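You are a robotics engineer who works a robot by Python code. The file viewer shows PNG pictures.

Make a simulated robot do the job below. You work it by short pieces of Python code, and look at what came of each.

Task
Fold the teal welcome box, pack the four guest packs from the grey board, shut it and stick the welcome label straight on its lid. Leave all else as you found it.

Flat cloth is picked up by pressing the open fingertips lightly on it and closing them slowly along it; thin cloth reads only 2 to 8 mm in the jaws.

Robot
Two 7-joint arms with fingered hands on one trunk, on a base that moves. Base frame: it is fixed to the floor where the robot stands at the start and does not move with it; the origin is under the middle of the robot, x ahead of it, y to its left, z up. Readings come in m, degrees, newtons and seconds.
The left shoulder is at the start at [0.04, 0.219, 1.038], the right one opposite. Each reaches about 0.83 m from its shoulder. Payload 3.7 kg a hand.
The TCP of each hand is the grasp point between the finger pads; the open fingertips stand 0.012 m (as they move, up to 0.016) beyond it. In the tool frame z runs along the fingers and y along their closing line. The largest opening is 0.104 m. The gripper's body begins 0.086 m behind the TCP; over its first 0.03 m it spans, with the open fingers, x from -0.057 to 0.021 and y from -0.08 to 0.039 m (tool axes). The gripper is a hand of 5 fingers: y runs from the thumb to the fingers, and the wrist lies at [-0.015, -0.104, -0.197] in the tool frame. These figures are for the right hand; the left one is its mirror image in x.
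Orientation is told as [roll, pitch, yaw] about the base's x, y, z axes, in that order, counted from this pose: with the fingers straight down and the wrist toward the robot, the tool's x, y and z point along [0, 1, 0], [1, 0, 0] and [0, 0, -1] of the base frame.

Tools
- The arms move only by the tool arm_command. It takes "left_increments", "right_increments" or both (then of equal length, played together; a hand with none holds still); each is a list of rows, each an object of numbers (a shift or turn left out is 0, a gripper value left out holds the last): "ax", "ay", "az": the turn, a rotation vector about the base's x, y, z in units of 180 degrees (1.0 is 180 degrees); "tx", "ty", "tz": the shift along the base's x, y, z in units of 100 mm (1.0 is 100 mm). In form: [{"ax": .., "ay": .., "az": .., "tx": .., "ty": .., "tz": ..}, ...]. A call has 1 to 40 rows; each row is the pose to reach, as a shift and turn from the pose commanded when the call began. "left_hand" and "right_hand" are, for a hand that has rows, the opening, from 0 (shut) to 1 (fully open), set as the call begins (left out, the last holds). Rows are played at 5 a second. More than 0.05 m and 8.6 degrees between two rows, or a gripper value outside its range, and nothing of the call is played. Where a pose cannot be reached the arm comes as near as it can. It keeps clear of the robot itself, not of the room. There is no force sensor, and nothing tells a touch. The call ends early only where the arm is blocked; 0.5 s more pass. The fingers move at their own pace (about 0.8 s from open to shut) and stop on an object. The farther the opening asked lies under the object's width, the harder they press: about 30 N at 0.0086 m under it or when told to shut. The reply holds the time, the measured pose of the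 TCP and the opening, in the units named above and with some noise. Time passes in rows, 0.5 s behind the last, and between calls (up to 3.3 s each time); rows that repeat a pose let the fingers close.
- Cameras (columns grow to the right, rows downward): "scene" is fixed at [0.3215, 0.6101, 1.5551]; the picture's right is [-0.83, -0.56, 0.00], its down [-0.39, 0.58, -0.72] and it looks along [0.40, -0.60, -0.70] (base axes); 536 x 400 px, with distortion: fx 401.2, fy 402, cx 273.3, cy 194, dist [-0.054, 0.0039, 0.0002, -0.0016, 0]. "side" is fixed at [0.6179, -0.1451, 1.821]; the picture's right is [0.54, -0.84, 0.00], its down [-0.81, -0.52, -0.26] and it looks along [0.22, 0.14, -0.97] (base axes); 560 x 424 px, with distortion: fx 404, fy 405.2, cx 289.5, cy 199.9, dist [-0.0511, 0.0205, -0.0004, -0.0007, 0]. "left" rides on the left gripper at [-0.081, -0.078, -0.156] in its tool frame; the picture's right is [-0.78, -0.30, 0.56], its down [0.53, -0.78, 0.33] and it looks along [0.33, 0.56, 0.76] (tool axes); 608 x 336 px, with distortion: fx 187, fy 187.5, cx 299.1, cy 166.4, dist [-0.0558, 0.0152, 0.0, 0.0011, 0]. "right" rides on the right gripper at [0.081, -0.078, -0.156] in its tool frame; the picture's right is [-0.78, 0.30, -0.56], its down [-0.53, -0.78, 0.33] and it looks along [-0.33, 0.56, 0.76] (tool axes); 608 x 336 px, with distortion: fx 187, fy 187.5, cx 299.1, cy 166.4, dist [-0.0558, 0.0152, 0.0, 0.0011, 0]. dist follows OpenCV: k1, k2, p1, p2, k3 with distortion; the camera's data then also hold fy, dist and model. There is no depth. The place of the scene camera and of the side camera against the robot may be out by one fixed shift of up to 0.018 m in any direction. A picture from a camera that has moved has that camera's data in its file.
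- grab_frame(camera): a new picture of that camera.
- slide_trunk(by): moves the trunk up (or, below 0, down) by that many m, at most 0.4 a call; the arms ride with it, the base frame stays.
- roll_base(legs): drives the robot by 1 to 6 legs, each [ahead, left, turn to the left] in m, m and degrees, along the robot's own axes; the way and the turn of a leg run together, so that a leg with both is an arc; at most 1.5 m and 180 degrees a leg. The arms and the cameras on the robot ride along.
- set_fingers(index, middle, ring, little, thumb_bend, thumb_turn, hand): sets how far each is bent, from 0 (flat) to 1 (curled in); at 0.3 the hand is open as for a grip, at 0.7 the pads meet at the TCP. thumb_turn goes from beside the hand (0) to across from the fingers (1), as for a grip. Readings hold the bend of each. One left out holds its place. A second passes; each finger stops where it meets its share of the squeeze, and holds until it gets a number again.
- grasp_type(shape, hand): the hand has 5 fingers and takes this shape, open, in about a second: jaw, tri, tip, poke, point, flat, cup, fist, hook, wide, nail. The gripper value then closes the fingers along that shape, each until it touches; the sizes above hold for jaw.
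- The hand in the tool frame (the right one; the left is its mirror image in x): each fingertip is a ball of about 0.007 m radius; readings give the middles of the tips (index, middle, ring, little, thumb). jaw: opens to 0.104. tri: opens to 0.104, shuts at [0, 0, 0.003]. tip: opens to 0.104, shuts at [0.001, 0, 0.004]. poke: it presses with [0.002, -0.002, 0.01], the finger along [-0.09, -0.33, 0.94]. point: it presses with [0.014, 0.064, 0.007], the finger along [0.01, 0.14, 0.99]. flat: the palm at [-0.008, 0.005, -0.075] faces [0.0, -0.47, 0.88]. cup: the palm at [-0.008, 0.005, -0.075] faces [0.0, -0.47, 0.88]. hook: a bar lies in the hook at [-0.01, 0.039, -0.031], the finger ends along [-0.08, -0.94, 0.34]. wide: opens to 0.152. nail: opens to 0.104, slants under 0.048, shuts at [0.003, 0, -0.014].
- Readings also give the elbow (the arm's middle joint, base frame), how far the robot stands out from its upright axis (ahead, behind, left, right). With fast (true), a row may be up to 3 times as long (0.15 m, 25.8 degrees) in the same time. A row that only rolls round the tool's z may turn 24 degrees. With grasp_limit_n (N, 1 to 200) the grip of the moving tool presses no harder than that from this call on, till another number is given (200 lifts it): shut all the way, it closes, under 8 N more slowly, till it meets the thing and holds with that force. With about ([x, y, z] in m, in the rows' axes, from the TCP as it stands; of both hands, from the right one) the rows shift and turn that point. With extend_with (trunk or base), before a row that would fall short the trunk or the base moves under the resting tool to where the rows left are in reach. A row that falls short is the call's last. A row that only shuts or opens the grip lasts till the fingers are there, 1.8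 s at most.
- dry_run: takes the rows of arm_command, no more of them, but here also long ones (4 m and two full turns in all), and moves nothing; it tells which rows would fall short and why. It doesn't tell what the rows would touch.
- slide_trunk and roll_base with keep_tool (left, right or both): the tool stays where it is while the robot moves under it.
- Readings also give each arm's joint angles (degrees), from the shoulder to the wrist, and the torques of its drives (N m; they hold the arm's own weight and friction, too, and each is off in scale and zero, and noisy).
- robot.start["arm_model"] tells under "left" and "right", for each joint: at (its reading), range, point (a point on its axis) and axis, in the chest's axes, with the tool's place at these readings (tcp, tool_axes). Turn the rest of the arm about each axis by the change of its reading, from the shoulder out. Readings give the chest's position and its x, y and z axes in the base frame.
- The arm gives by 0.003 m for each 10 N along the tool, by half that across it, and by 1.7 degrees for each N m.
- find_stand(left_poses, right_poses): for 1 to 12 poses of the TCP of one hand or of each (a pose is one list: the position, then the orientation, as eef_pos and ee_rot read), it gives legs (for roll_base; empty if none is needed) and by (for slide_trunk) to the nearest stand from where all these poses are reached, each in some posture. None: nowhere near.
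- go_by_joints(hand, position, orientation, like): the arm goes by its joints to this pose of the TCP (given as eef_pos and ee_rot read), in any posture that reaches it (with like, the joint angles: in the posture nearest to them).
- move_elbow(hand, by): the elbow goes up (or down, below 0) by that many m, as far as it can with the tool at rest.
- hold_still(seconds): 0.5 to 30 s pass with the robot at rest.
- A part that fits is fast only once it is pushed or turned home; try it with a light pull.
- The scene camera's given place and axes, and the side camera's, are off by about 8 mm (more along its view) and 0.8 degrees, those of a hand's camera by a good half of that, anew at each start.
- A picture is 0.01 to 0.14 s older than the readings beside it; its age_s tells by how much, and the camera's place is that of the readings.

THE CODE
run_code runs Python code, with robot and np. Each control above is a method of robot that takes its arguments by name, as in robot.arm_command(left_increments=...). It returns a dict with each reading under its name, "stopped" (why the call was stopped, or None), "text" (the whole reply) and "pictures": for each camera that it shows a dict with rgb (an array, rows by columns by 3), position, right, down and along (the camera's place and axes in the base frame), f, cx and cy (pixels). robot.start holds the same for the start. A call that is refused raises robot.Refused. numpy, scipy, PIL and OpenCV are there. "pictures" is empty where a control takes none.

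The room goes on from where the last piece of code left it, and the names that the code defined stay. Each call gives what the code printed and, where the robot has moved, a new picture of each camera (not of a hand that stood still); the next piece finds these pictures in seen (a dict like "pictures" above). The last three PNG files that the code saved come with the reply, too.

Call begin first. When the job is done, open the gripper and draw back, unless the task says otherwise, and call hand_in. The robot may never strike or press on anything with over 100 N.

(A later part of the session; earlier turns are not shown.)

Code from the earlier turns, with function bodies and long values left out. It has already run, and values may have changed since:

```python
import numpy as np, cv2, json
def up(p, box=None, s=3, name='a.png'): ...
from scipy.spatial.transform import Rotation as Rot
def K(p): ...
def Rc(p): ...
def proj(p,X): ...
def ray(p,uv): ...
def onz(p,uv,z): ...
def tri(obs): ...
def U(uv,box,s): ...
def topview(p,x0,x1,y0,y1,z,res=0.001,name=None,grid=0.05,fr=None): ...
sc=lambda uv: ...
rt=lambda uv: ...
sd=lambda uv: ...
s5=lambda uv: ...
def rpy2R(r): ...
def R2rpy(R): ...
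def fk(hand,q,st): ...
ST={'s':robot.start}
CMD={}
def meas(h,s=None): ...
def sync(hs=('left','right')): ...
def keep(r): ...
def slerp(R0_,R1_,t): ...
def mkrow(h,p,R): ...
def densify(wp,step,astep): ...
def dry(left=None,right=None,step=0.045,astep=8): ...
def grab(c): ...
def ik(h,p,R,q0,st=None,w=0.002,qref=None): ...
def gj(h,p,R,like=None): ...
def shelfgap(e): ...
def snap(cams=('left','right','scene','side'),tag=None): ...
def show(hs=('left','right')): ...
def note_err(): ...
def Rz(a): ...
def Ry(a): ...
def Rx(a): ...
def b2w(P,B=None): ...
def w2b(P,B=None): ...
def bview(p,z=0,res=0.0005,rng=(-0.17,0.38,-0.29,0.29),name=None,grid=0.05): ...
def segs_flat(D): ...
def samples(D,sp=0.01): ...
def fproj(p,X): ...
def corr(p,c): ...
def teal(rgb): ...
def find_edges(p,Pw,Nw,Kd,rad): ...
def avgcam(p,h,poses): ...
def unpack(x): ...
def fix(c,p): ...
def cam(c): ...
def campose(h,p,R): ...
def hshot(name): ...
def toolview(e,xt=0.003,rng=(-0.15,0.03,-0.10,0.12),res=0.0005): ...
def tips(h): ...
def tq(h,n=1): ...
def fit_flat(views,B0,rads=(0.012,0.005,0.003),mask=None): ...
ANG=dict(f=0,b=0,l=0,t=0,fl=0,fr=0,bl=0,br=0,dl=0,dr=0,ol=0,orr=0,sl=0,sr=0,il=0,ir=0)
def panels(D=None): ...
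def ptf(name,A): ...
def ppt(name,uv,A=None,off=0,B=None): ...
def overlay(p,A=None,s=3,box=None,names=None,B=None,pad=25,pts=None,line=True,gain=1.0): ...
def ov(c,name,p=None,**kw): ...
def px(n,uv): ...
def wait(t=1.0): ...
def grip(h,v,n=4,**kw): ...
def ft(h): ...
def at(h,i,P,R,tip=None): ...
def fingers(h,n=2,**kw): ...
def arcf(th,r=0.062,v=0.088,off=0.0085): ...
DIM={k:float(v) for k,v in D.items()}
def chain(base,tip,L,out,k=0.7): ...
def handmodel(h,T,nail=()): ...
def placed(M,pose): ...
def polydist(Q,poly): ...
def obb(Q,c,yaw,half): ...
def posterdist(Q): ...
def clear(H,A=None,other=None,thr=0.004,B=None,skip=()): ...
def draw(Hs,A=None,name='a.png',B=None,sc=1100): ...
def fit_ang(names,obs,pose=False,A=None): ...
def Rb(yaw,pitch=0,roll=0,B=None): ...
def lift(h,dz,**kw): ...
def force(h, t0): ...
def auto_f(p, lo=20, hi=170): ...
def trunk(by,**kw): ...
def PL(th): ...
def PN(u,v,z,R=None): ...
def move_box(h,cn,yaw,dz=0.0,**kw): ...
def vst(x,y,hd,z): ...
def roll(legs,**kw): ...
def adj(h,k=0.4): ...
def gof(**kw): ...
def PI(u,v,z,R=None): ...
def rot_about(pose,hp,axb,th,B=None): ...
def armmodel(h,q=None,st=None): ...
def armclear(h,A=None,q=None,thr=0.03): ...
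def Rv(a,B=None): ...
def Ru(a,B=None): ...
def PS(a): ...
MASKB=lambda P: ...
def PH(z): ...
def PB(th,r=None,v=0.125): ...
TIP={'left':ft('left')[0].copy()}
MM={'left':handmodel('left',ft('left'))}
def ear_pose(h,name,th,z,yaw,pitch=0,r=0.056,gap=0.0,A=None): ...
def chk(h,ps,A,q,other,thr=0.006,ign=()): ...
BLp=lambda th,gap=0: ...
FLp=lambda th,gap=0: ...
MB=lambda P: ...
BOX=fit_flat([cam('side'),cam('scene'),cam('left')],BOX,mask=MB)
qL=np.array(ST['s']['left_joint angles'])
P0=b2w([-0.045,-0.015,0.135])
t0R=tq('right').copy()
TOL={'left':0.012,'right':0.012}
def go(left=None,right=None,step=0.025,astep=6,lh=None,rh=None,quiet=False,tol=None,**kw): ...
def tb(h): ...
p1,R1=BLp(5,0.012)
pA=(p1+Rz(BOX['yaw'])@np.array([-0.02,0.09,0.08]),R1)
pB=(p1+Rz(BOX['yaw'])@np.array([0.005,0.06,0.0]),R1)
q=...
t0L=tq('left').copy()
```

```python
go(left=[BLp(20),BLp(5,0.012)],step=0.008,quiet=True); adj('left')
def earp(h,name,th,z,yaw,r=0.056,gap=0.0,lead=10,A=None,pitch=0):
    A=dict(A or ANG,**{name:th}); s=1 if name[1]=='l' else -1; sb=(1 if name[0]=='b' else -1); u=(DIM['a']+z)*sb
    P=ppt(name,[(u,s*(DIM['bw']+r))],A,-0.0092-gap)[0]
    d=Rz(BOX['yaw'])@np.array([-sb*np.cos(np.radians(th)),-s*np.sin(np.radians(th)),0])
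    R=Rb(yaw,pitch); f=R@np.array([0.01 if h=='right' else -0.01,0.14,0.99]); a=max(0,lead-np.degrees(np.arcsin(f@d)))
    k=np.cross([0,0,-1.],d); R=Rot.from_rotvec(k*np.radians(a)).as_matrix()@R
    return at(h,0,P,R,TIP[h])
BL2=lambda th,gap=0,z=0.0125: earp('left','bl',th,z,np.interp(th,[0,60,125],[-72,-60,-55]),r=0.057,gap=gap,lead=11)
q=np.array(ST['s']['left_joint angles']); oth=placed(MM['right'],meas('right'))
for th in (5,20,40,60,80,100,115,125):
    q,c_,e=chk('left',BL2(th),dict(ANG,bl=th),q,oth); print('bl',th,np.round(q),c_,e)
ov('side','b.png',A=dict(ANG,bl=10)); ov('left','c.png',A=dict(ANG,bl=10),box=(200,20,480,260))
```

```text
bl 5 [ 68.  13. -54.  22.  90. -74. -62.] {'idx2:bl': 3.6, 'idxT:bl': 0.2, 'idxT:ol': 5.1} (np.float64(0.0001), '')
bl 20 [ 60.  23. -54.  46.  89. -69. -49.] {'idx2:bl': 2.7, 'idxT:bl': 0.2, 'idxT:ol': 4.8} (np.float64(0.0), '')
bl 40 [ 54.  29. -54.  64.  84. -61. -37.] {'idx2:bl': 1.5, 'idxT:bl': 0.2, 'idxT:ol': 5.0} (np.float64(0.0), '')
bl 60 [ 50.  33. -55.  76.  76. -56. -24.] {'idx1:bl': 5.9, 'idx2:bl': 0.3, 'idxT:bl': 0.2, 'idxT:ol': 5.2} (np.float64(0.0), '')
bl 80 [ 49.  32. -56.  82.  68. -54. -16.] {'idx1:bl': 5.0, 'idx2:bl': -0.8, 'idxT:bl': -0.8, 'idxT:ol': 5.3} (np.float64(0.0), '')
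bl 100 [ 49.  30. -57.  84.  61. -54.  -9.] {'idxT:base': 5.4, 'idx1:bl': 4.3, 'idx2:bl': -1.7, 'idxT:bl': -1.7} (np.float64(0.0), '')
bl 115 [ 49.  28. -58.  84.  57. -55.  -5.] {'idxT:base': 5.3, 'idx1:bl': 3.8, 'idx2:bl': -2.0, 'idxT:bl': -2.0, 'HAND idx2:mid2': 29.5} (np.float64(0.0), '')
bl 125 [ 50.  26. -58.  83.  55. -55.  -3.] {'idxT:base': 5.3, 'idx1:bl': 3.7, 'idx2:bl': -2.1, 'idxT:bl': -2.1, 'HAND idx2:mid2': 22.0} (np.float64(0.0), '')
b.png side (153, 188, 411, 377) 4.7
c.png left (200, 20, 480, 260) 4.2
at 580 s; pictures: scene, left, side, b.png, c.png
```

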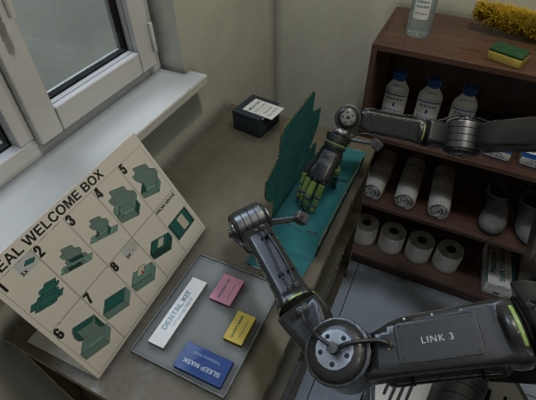

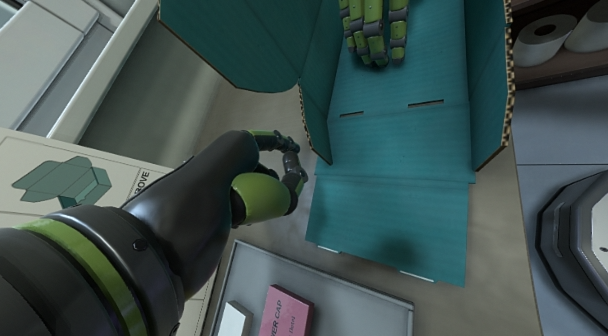

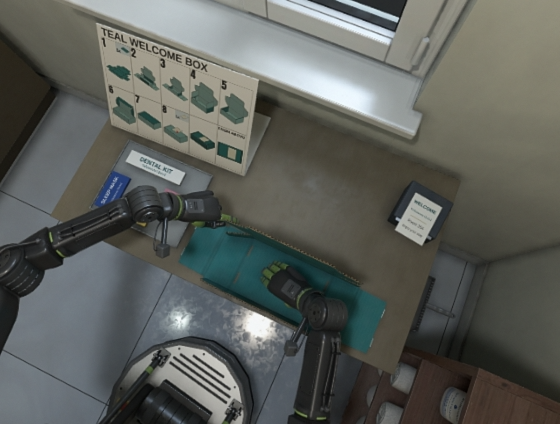

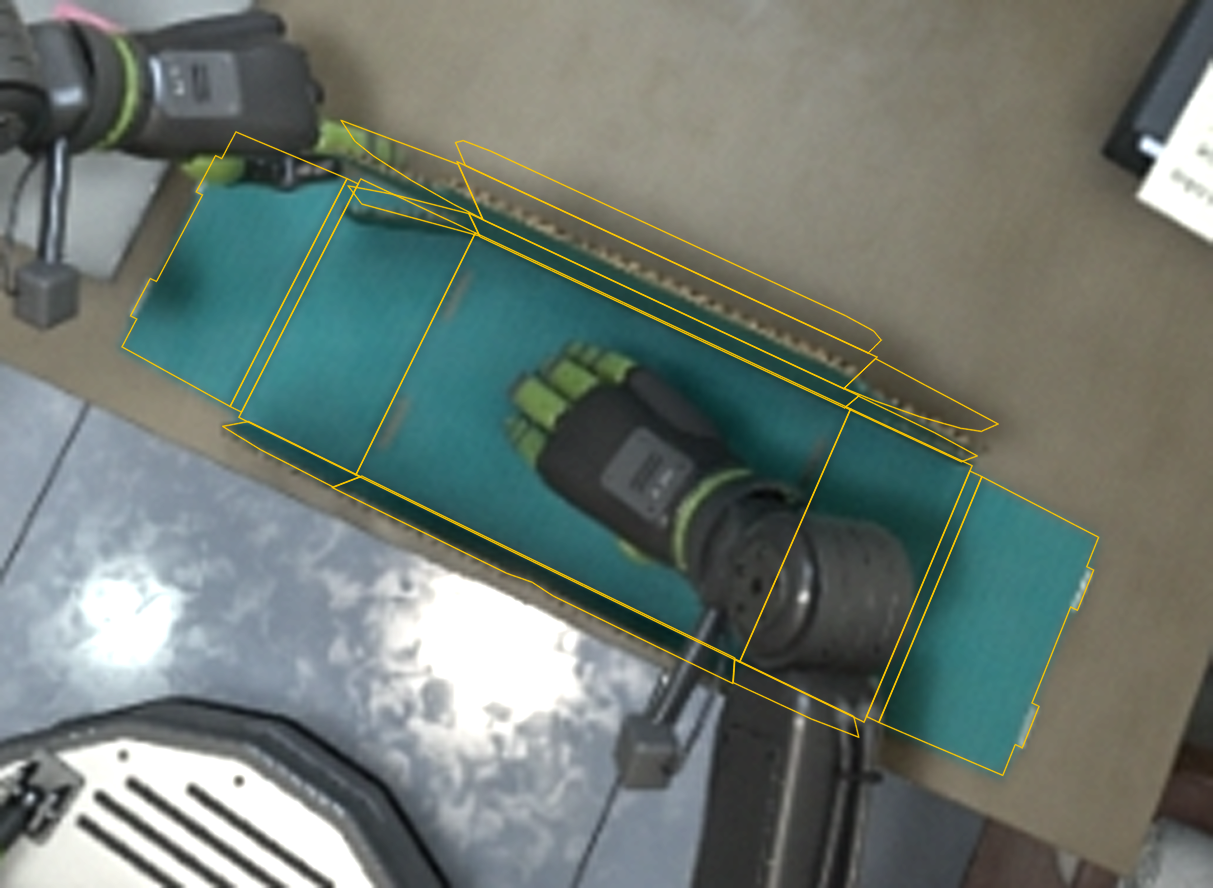

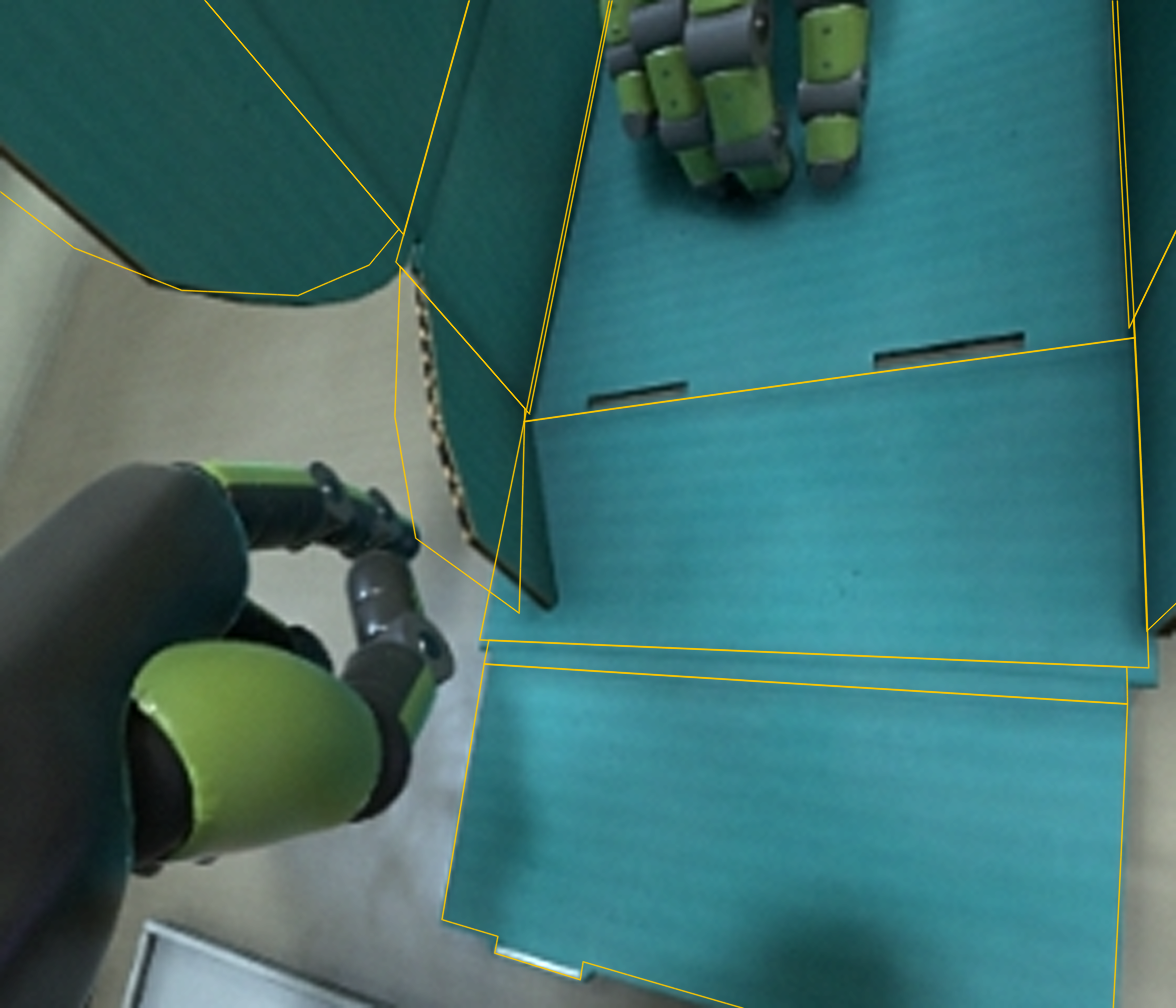

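```python
ANG.update(b=94,bl=19)
AB=dict(ANG,b=91)
BL2=lambda th,gap=0,z=0.0125: earp('left','bl',th,z,np.interp(th,[0,60,125],[-68,-60,-55]),r=0.057,gap=gap,lead=11,A=AB)
gof(left=BL2(19,0.012,0.02),step=0.012)
gof(left=BL2(19,0.006),step=0.012,quiet=True)
t0L=tq('left').copy()
def tipc(h): p,R=CMD[h]; return w2b(p+R@TIP[h])
for th in (20,28,36,44,52):
    go(left=BL2(th),step=0.006,quiet=True); F=force('left',t0L); print(th,F,(tb('left')[0]*1000).round(1),(tipc('left')*1000).round(1))
    if np.linalg.norm(F)>4.5: break
ov('side','b.png',A=dict(AB,bl=th)); ov('left','c.png',A=dict(AB,bl=th),box=(200,20,480,260))
```

```text
left [0.6922 0.1539 0.7836] [-11.1   1.1 -57.6] err mm [0.6 0.1 0.6] deg [ 0.1 -0.   0.1] open 0.0001 
   q [63.3, 23.4, -59.1, 44.7, 93.0, -66.8, -46.7] elbow [0.3994, 0.3272, 1.0094] 
20 [ 0.2  0.  -0.1] [ 61.7 168.7  11.5] [ 61.3 167.7  11.5]
28 [ 0.6 -0.2 -0.8] [ 52.3 165.6  15.3] [ 53.6 165.5  11.4]
36 [-0.3 -1.  -1.3] [ 45.9 163.9  12.1] [ 46.2 162.3  11.2]
44 [ 0.5 -0.7 -1.8] [ 38.3 157.7  10.9] [ 39.4 158.1  11.1]
52 [ 1.  -0.8 -2.3] [ 32.9 155.3  12.7] [ 33.2 152.9  11. ]
b.png side (153, 190, 411, 377) 4.7
c.png left (200, 20, 480, 260) 4.2
at 589 s; pictures: scene, left, side, b.png, c.png
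```

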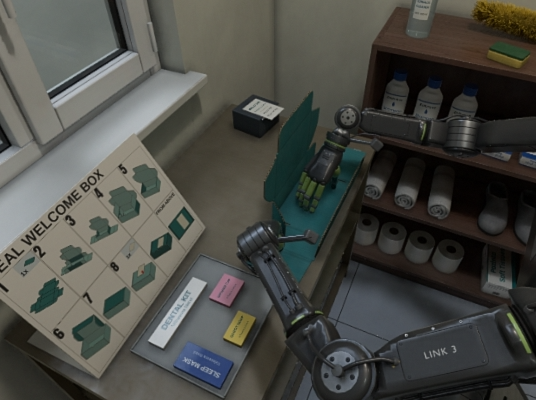

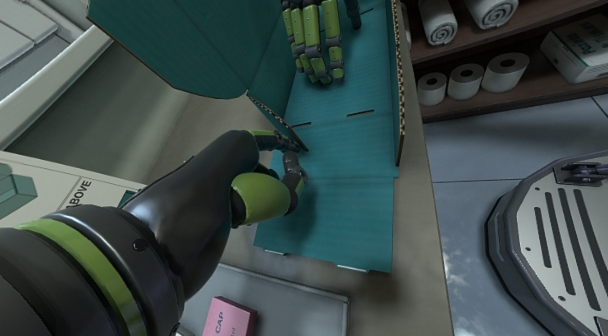

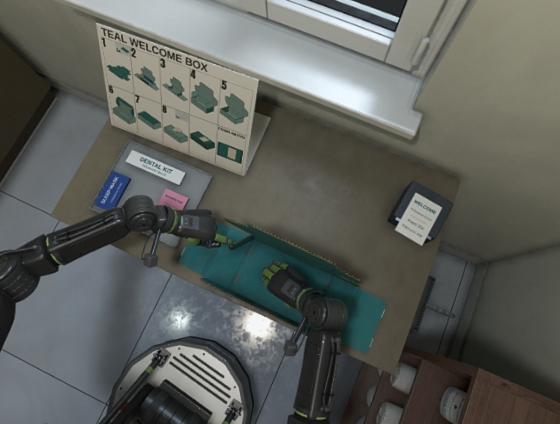

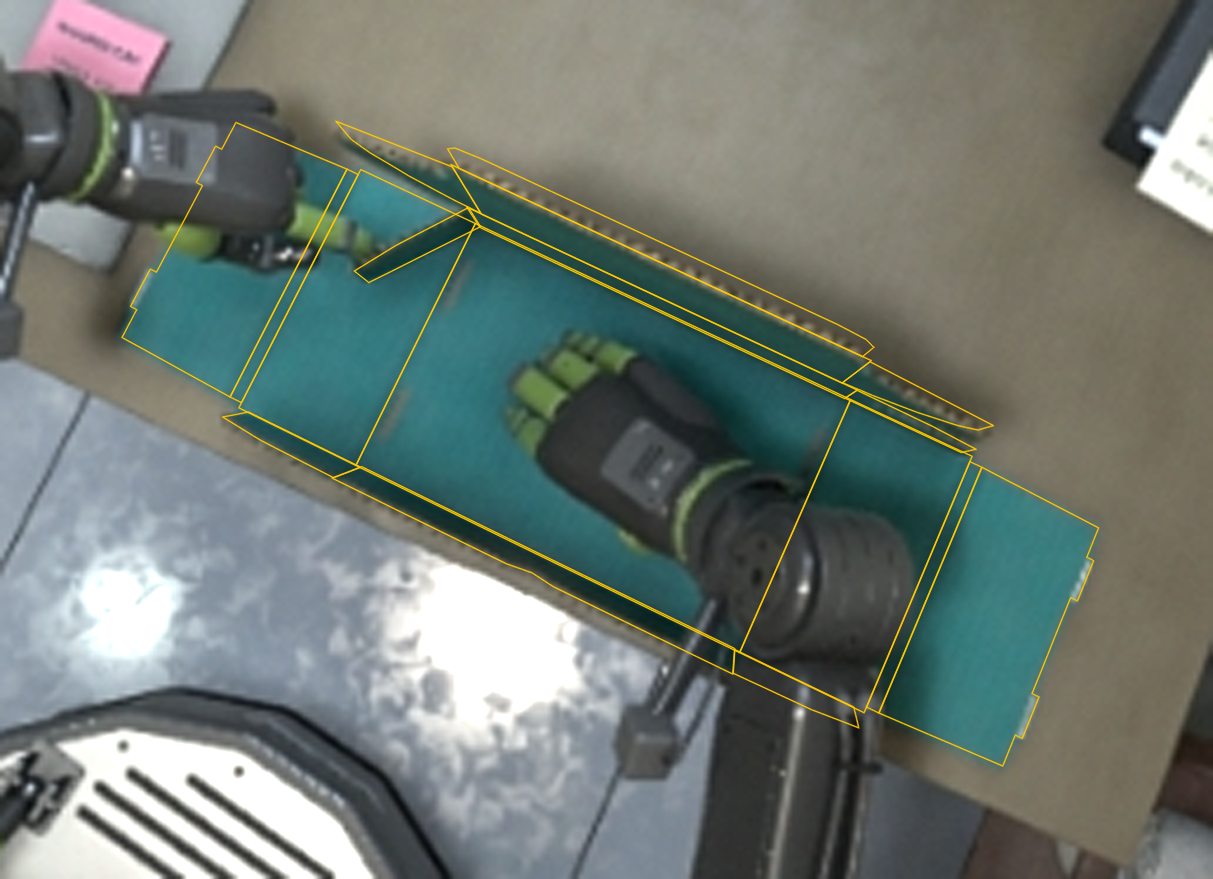

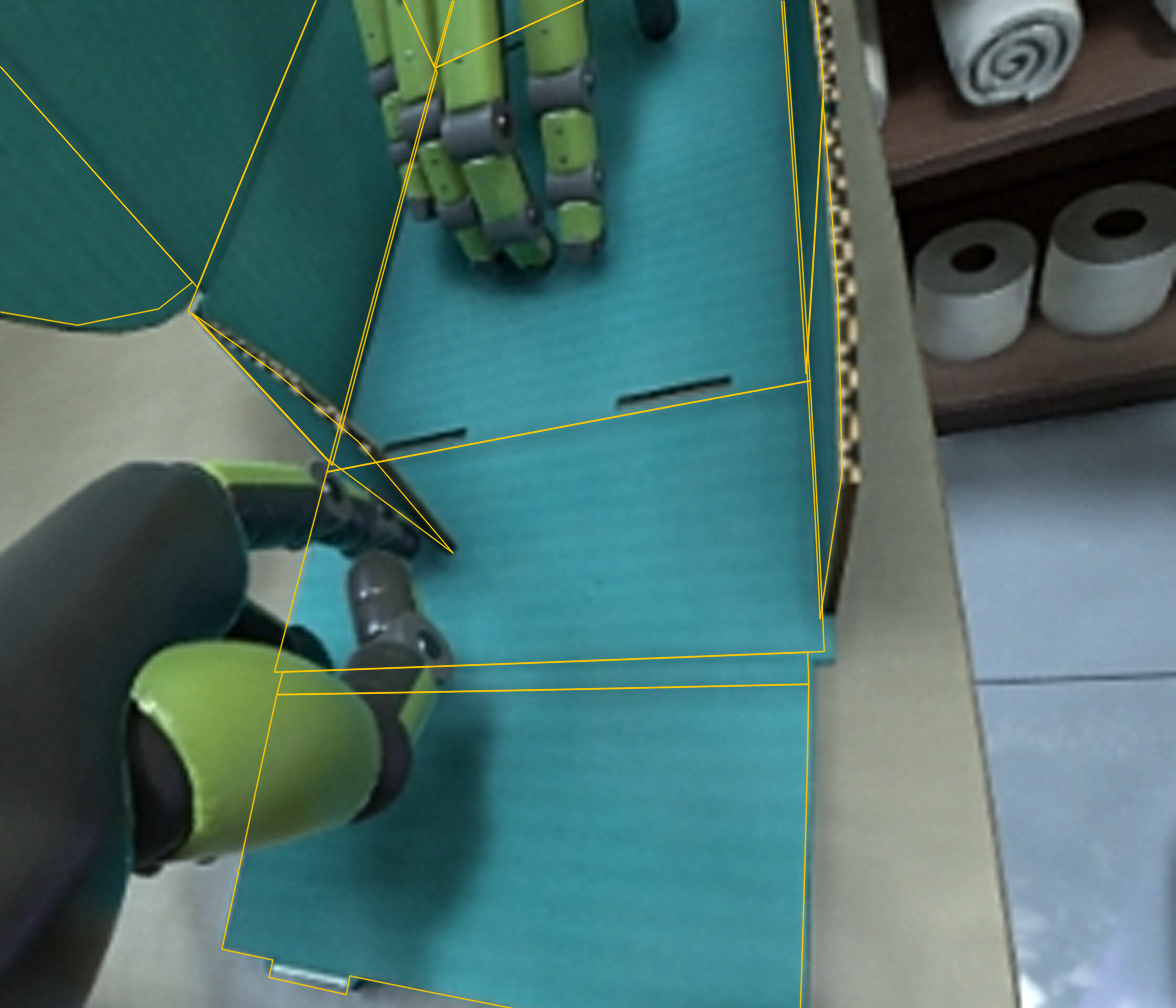

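```python
for th in (62,72,82,92,102,112,123):
    go(left=BL2(th),step=0.006,quiet=True); F=force('left',t0L); print(th,F,((tb('left')[0]-tipc('left'))*1000).round(1))
    if np.linalg.norm(tb('left')[0]-tipc('left'))>0.006: break
ov('side','a.png',A=dict(AB,bl=th))
go(left=[BL2(t) for t in (110,95,80,70)],step=0.01,quiet=True)
ov('side','b.png',A=dict(AB,bl=90)); ov('left','c.png',A=dict(AB,bl=90),box=(200,20,480,260))
```

```text
62 [ 1.4 -0.8 -2.2] [-0.6  0.1 -0.2]
72 [ 1.9 -1.3 -2.6] [1.9 2.2 0.7]
82 [ 3.4 -2.1 -2.9] [0.1 2.1 2.4]
92 [ 4.2 -2.3 -4.3] [ 0.1 -0.4  0.6]
102 [ 3.6 -2.  -2.9] [-0.6  0.4  3.3]
112 [ 5.  -3.5 -4.6] [-1.   0.8  1.8]
123 [ 5.4 -3.7 -4.3] [-0.5  1.1  2.3]
a.png side (153, 190, 411, 377) 4.7
b.png side (153, 190, 411, 377) 4.7
c.png left (200, 20, 480, 260) 4.2
at 601 s; pictures: scene, left, side, a.png, b.png, c.png
```

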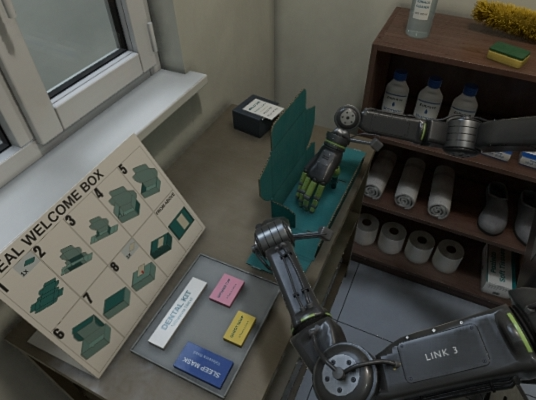

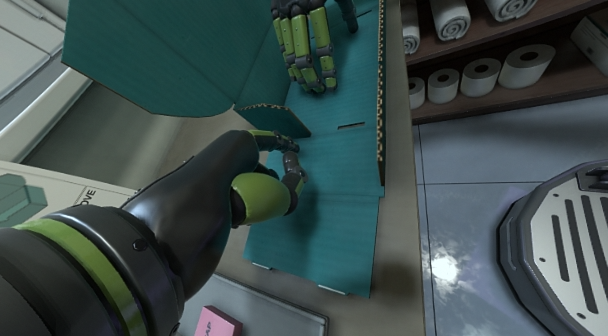

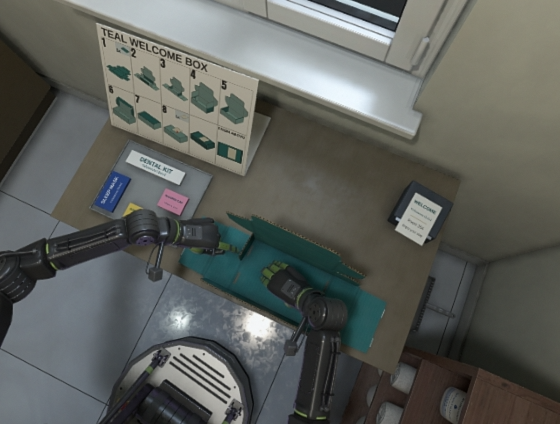

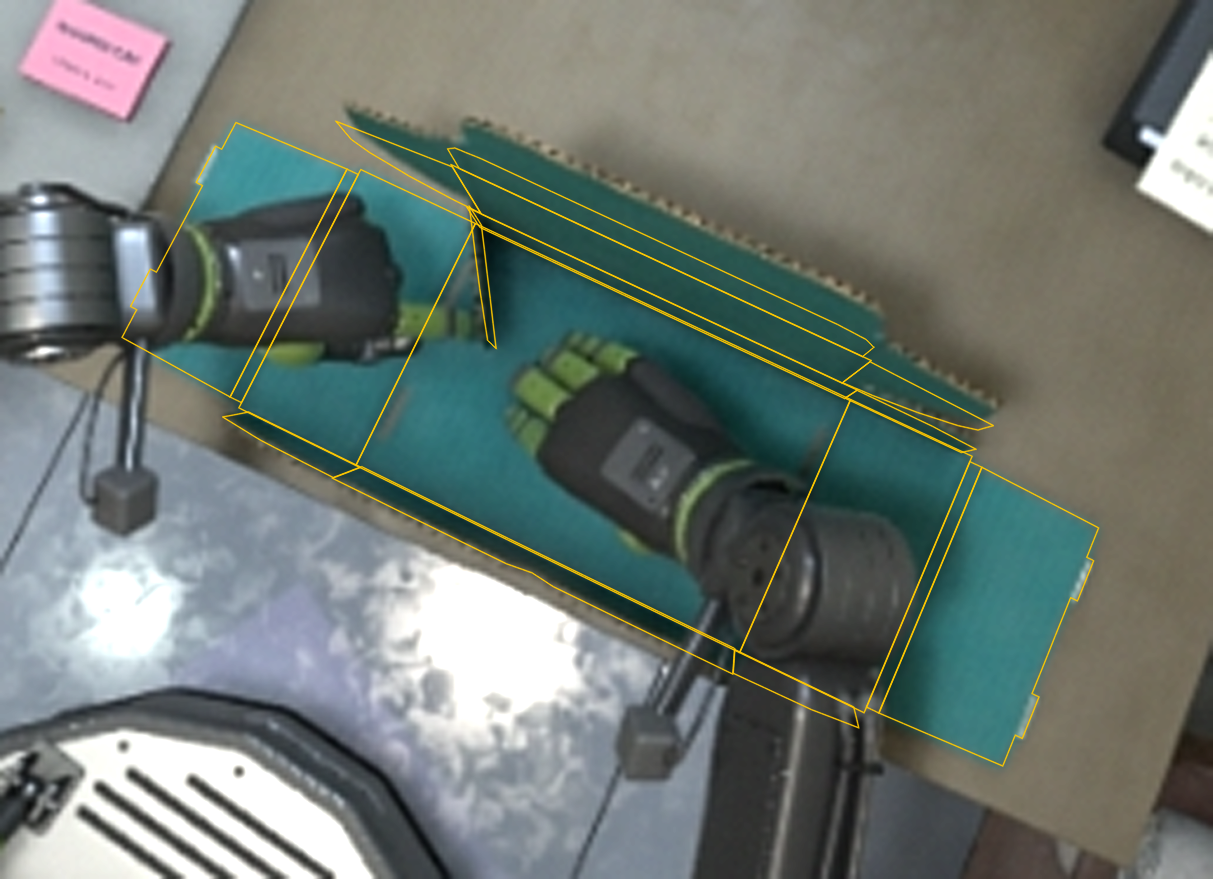

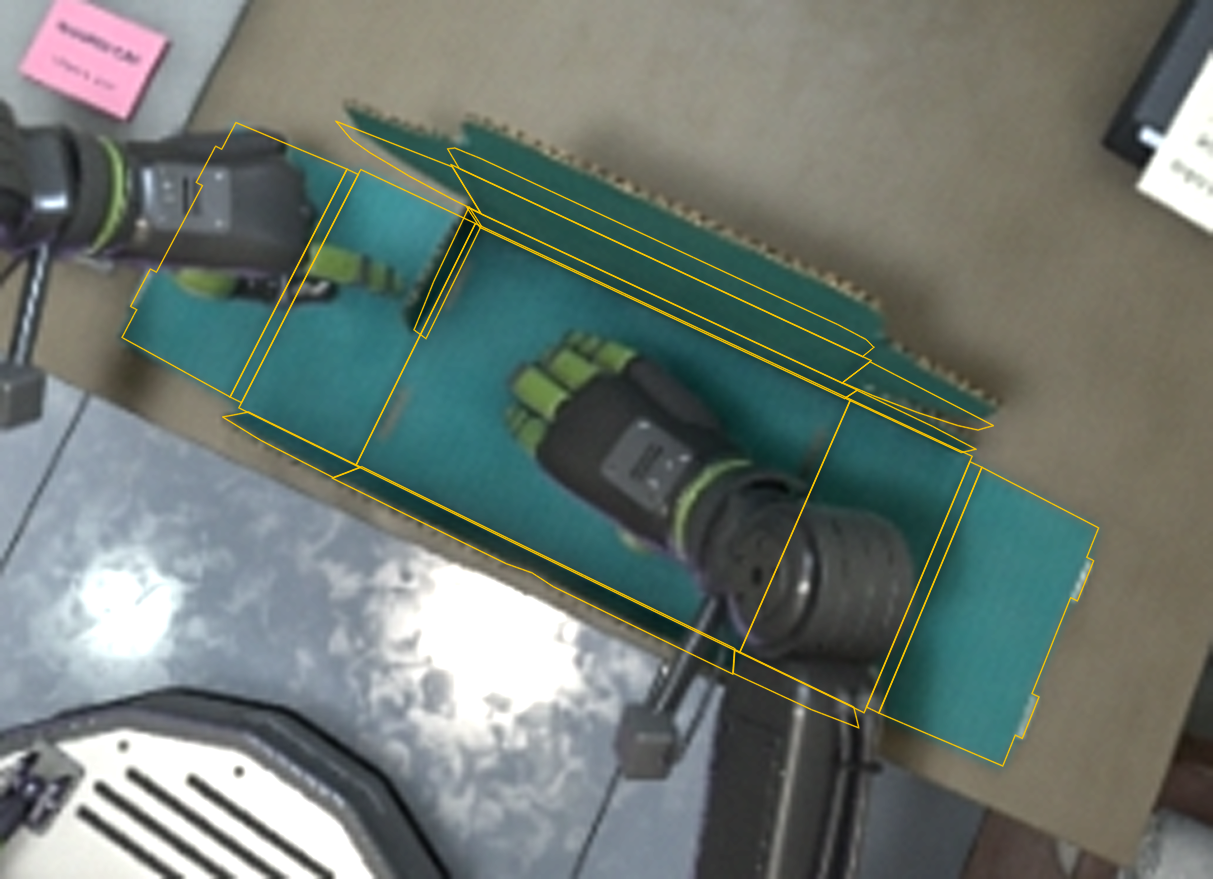

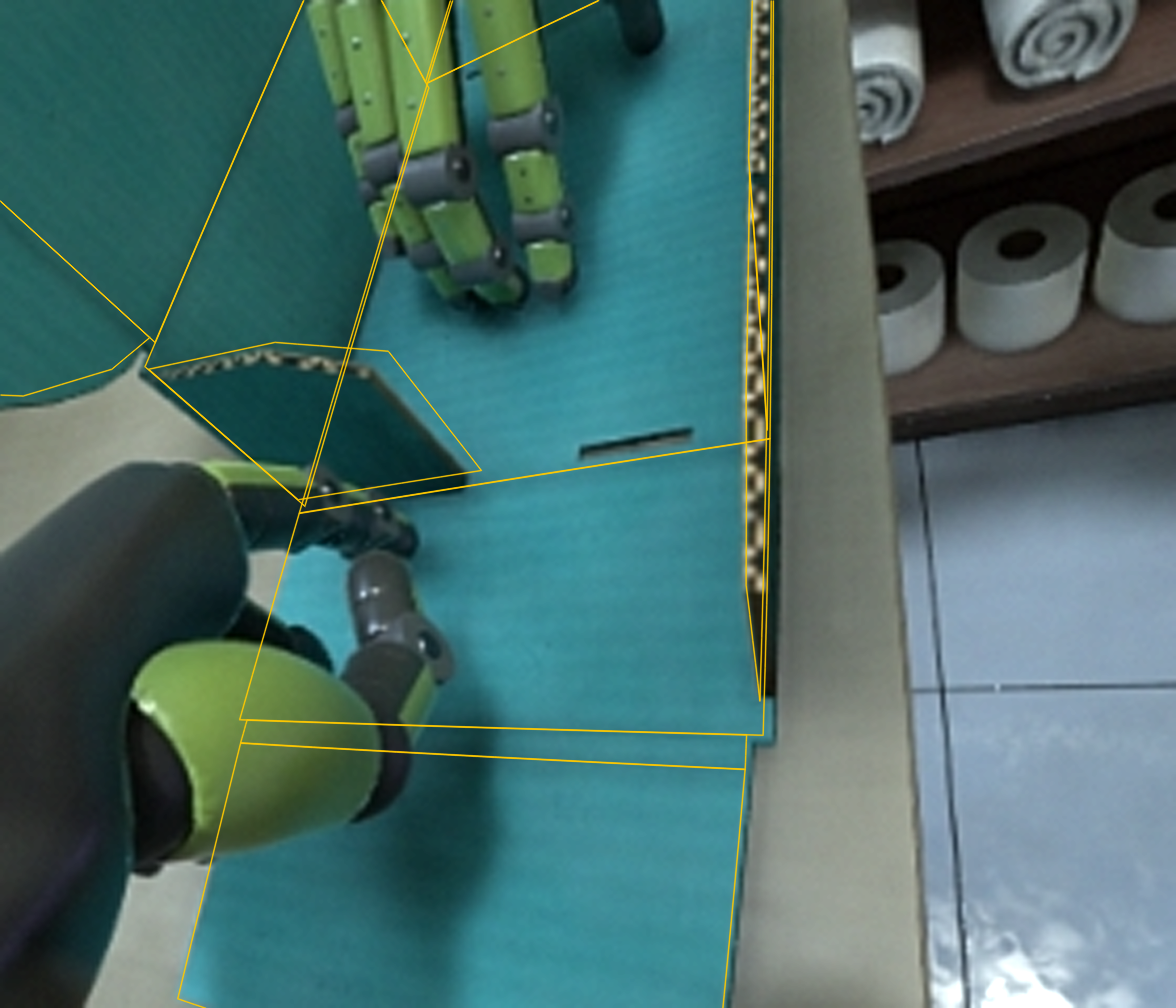

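```python
ANG.update(b=88,bl=85)
AF=dict(ANG,f=85)
FL2=lambda th,gap=0,z=0.024: earp('left','fl',th,z,np.interp(th,[0,40,110],[-40,-48,-72]),r=0.055,gap=gap,lead=10,A=AF)
def off(ps,d): return (ps[0]+Rz(BOX['yaw'])@np.array(d,float),ps[1])
def chkpath(h,wps,A=None,other=None,thr=0.006,n=5,start=None,Afun=None):
    A=A or ANG; q=np.array(ST['s'][h+'_joint angles']); prev=start or CMD[h]; worst={}
    for k,w in enumerate(wps):
        rv=Rot.from_matrix(w[1]@prev[1].T).as_rotvec(); wk={}; em=0
        for t in np.linspace(0,1,n+1)[1:]:
            ps=(prev[0]+(w[0]-prev[0])*t,Rot.from_rotvec(rv*t).as_matrix()@prev[1])
            q,c_,e=chk(h,ps,A,q,other,thr=thr); em=max(em,e[0])
            for a,b in c_.items(): wk[a]=min(wk.get(a,99),b)
        print(k,np.round(q).astype(int).tolist(),wk,'ik',round(float(em),4),e[1]); prev=w
oth=placed(MM['right'],meas('right'))
W=[off(CMD['left'],[0,0.025,0.01]),off(CMD['left'],[-0.02,0.05,0.085]),off(FL2(0,0.016),[0,0.02,0.075]),FL2(0,0.016)]
chkpath('left',W,other=oth,thr=0.01)
q=np.array(ST['s']['left_joint angles'])
for th in (0,20,40,60,80,100,115,125):
    q,c_,e=chk('left',FL2(th),dict(AF,fl=th),q,oth); print('fl',th,np.round(q),c_,e)
```

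```text
0 [54, 39, -64, 81, 80, -50, -20] {'idxT:ol': 5.8, 'idxT:table': 8.0} ik 0.0 
1 [58, 47, -61, 93, 82, -57, -13] {} ik 0.0 
2 [48, 53, -61, 132, 40, -70, 39] {} ik 0.0 
3 [40, 48, -67, 124, 27, -63, 40] {'idxT:fl': 9.5, 'idx2:fl': 9.5} ik 0.0 
fl 0 [ 32.  43. -54. 121.  29. -66.  30.] {'idx1:fl': 0.7, 'idx2:fl': -2.8, 'idxT:fl': -2.8} (np.float64(0.0), '')
fl 20 [ 35.  43. -54. 115.  39. -62.  22.] {'idx1:fl': 0.9, 'idx2:fl': -3.4, 'idxT:fl': -3.4} (np.float64(0.0), '')
fl 40 [ 39.  42. -54. 109.  46. -60.  14.] {'idx1:fl': 1.6, 'idx2:fl': -3.4, 'idxT:fl': -3.4} (np.float64(0.0), '')
fl 60 [ 43.  39. -55. 101.  55. -59.   1.] {'idx1:fl': 2.7, 'idx2:fl': -3.0, 'idxT:fl': -3.0} (np.float64(0.0), '')
fl 80 [ 46.  36. -55.  94.  63. -59. -11.] {'idx1:fl': 4.0, 'idx2:fl': -2.3, 'idxT:fl': -2.3} (np.float64(0.0), '')
fl 100 [ 49.  31. -55.  86.  70. -60. -22.] {'idx1:fl': 5.5, 'idx2:fl': -1.4, 'idxT:fl': -1.4} (np.float64(0.0), '')
fl 115 [ 50.  29. -55.  82.  73. -61. -27.] {'idx2:fl': -0.5, 'idxT:fl': -0.5} (np.float64(0.0), '')
fl 125 [ 50.  28. -55.  81.  74. -61. -26.] {'idx2:fl': 0.3, 'idxT:fl': 0.2, 'HAND idx2:idx2': 25.2} (np.float64(0.0), '')
at 601 s; pictures: none, as the robot has not moved
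```

```python
FL2=lambda th,gap=0,z=0.018: earp('left','fl',th,z,np.interp(th,[0,40,110],[-40,-48,-72]),r=0.055,gap=gap,lead=13,A=AF)
W=[off(CMD['left'],[0,0.025,0.01]),off(CMD['left'],[-0.02,0.05,0.085]),off(FL2(0,0.018),[0,0.02,0.075]),FL2(0,0.018)]
gof(left=W[:3],quiet=True); gof(left=W[3],step=0.015)
def sweep(h,fn,ths,lim=0.006):
    for th in ths:
        go(**{h:fn(th)},step=0.006,quiet=True); e=tb(h)[0]-tipc(h); print(th,(e*1000).round(1),end=' | ')
        if np.linalg.norm(e)>lim: print('LAG'); return th,False
    print(); return th,True
th,ok=sweep('left',FL2,(0,12,24,36,48,60))
ov('side','b.png',A=dict(AF,fl=th)); ov('right','c.png',A=dict(AF,fl=th),box=(200,0,480,200))
```

```text
left [0.4954 0.1099 0.7748] [  4.5  -5.5 -32.6] err mm [-0.6  0.7 -0.5] deg [-0.1  0.1 -0.3] open 0.0001 
   q [38.9, 48.4, -69.1, 124.8, 21.6, -61.4, 42.8] elbow [0.2726, 0.4435, 0.9647] 
0 [-0.3 -0.4  0. ] | 12 [-0.9  1.1 -0.8] | 24 [1.1 0.2 0.4] | 36 [ 1.4 -0.3  0.3] | 48 [-0.   1.6 -0.6] | 60 [-0.1  0.2  1.3] | 
b.png side (153, 186, 411, 377) 4.7
c.png right (200, 0, 480, 200) 4.3
at 615 s; pictures: scene, left, side, b.png, c.png
```

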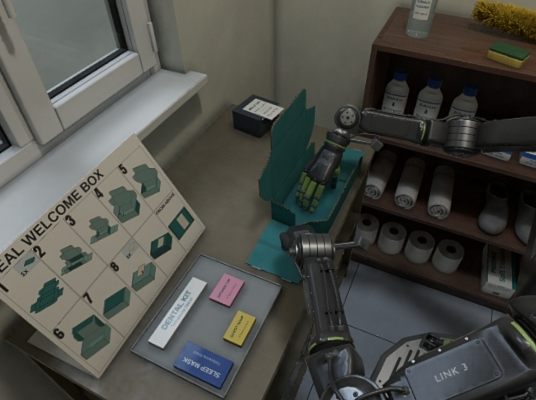

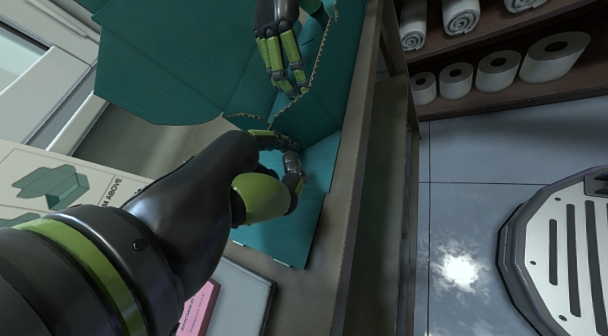

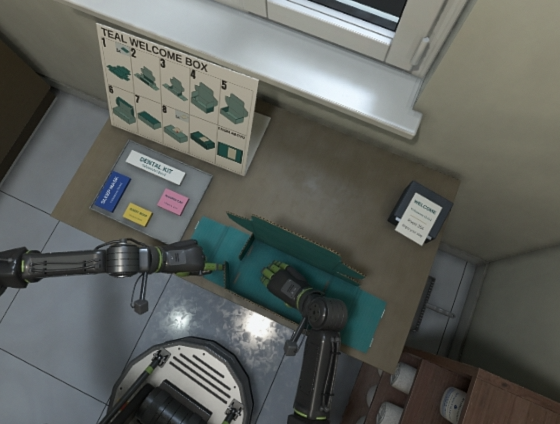

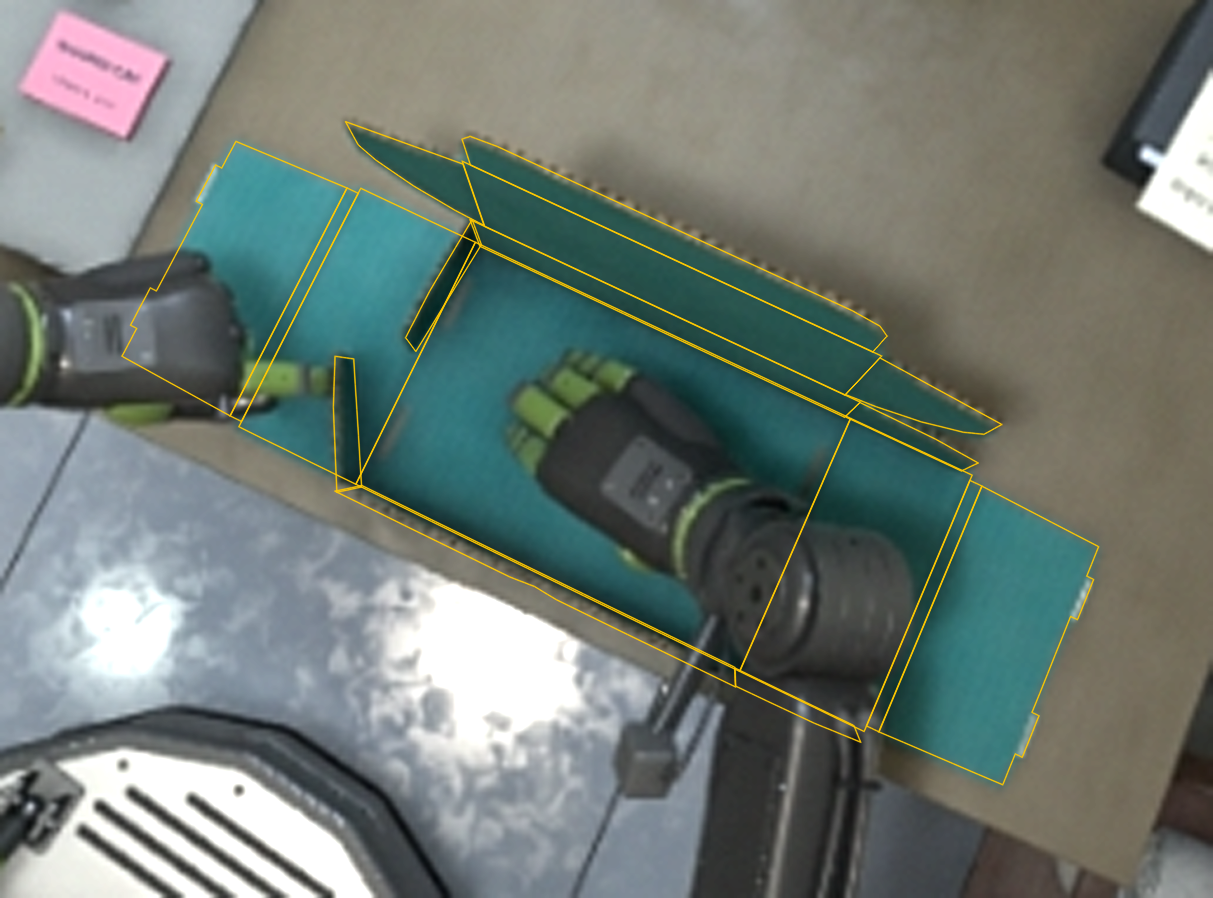

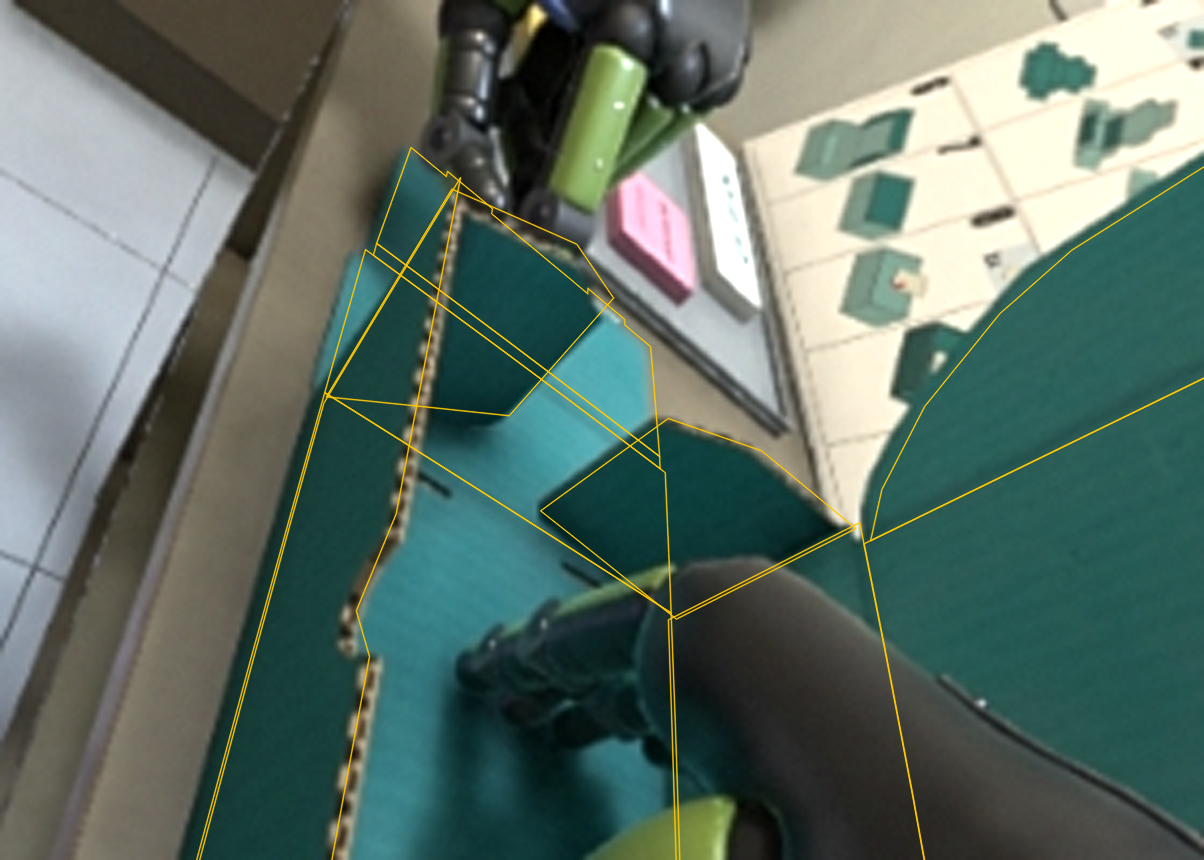

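```python
AF['f']=87
th,ok=sweep('left',lambda t:FL2(t,0,0.0135),(72,84,96,110,124))
go(left=[FL2(t,0,0.015) for t in (110,95,80,68)],step=0.01,quiet=True)
ov('side','b.png',A=dict(AF,fl=86)); ov('right','c.png',A=dict(AF,fl=86),box=(200,0,480,200))
```

```text
72 [ 0.1 -1.1  1.1] | 84 [-0.5  0.3  0.1] | 96 [-0.3 -0.5  1.2] | 110 [-2.3 -0.8  1.5] | 124 [-0.3  0.5  2.5] | 
b.png side (153, 186, 411, 377) 4.7
c.png right (200, 0, 480, 200) 4.3
at 626 s; pictures: scene, left, side, b.png, c.png
```

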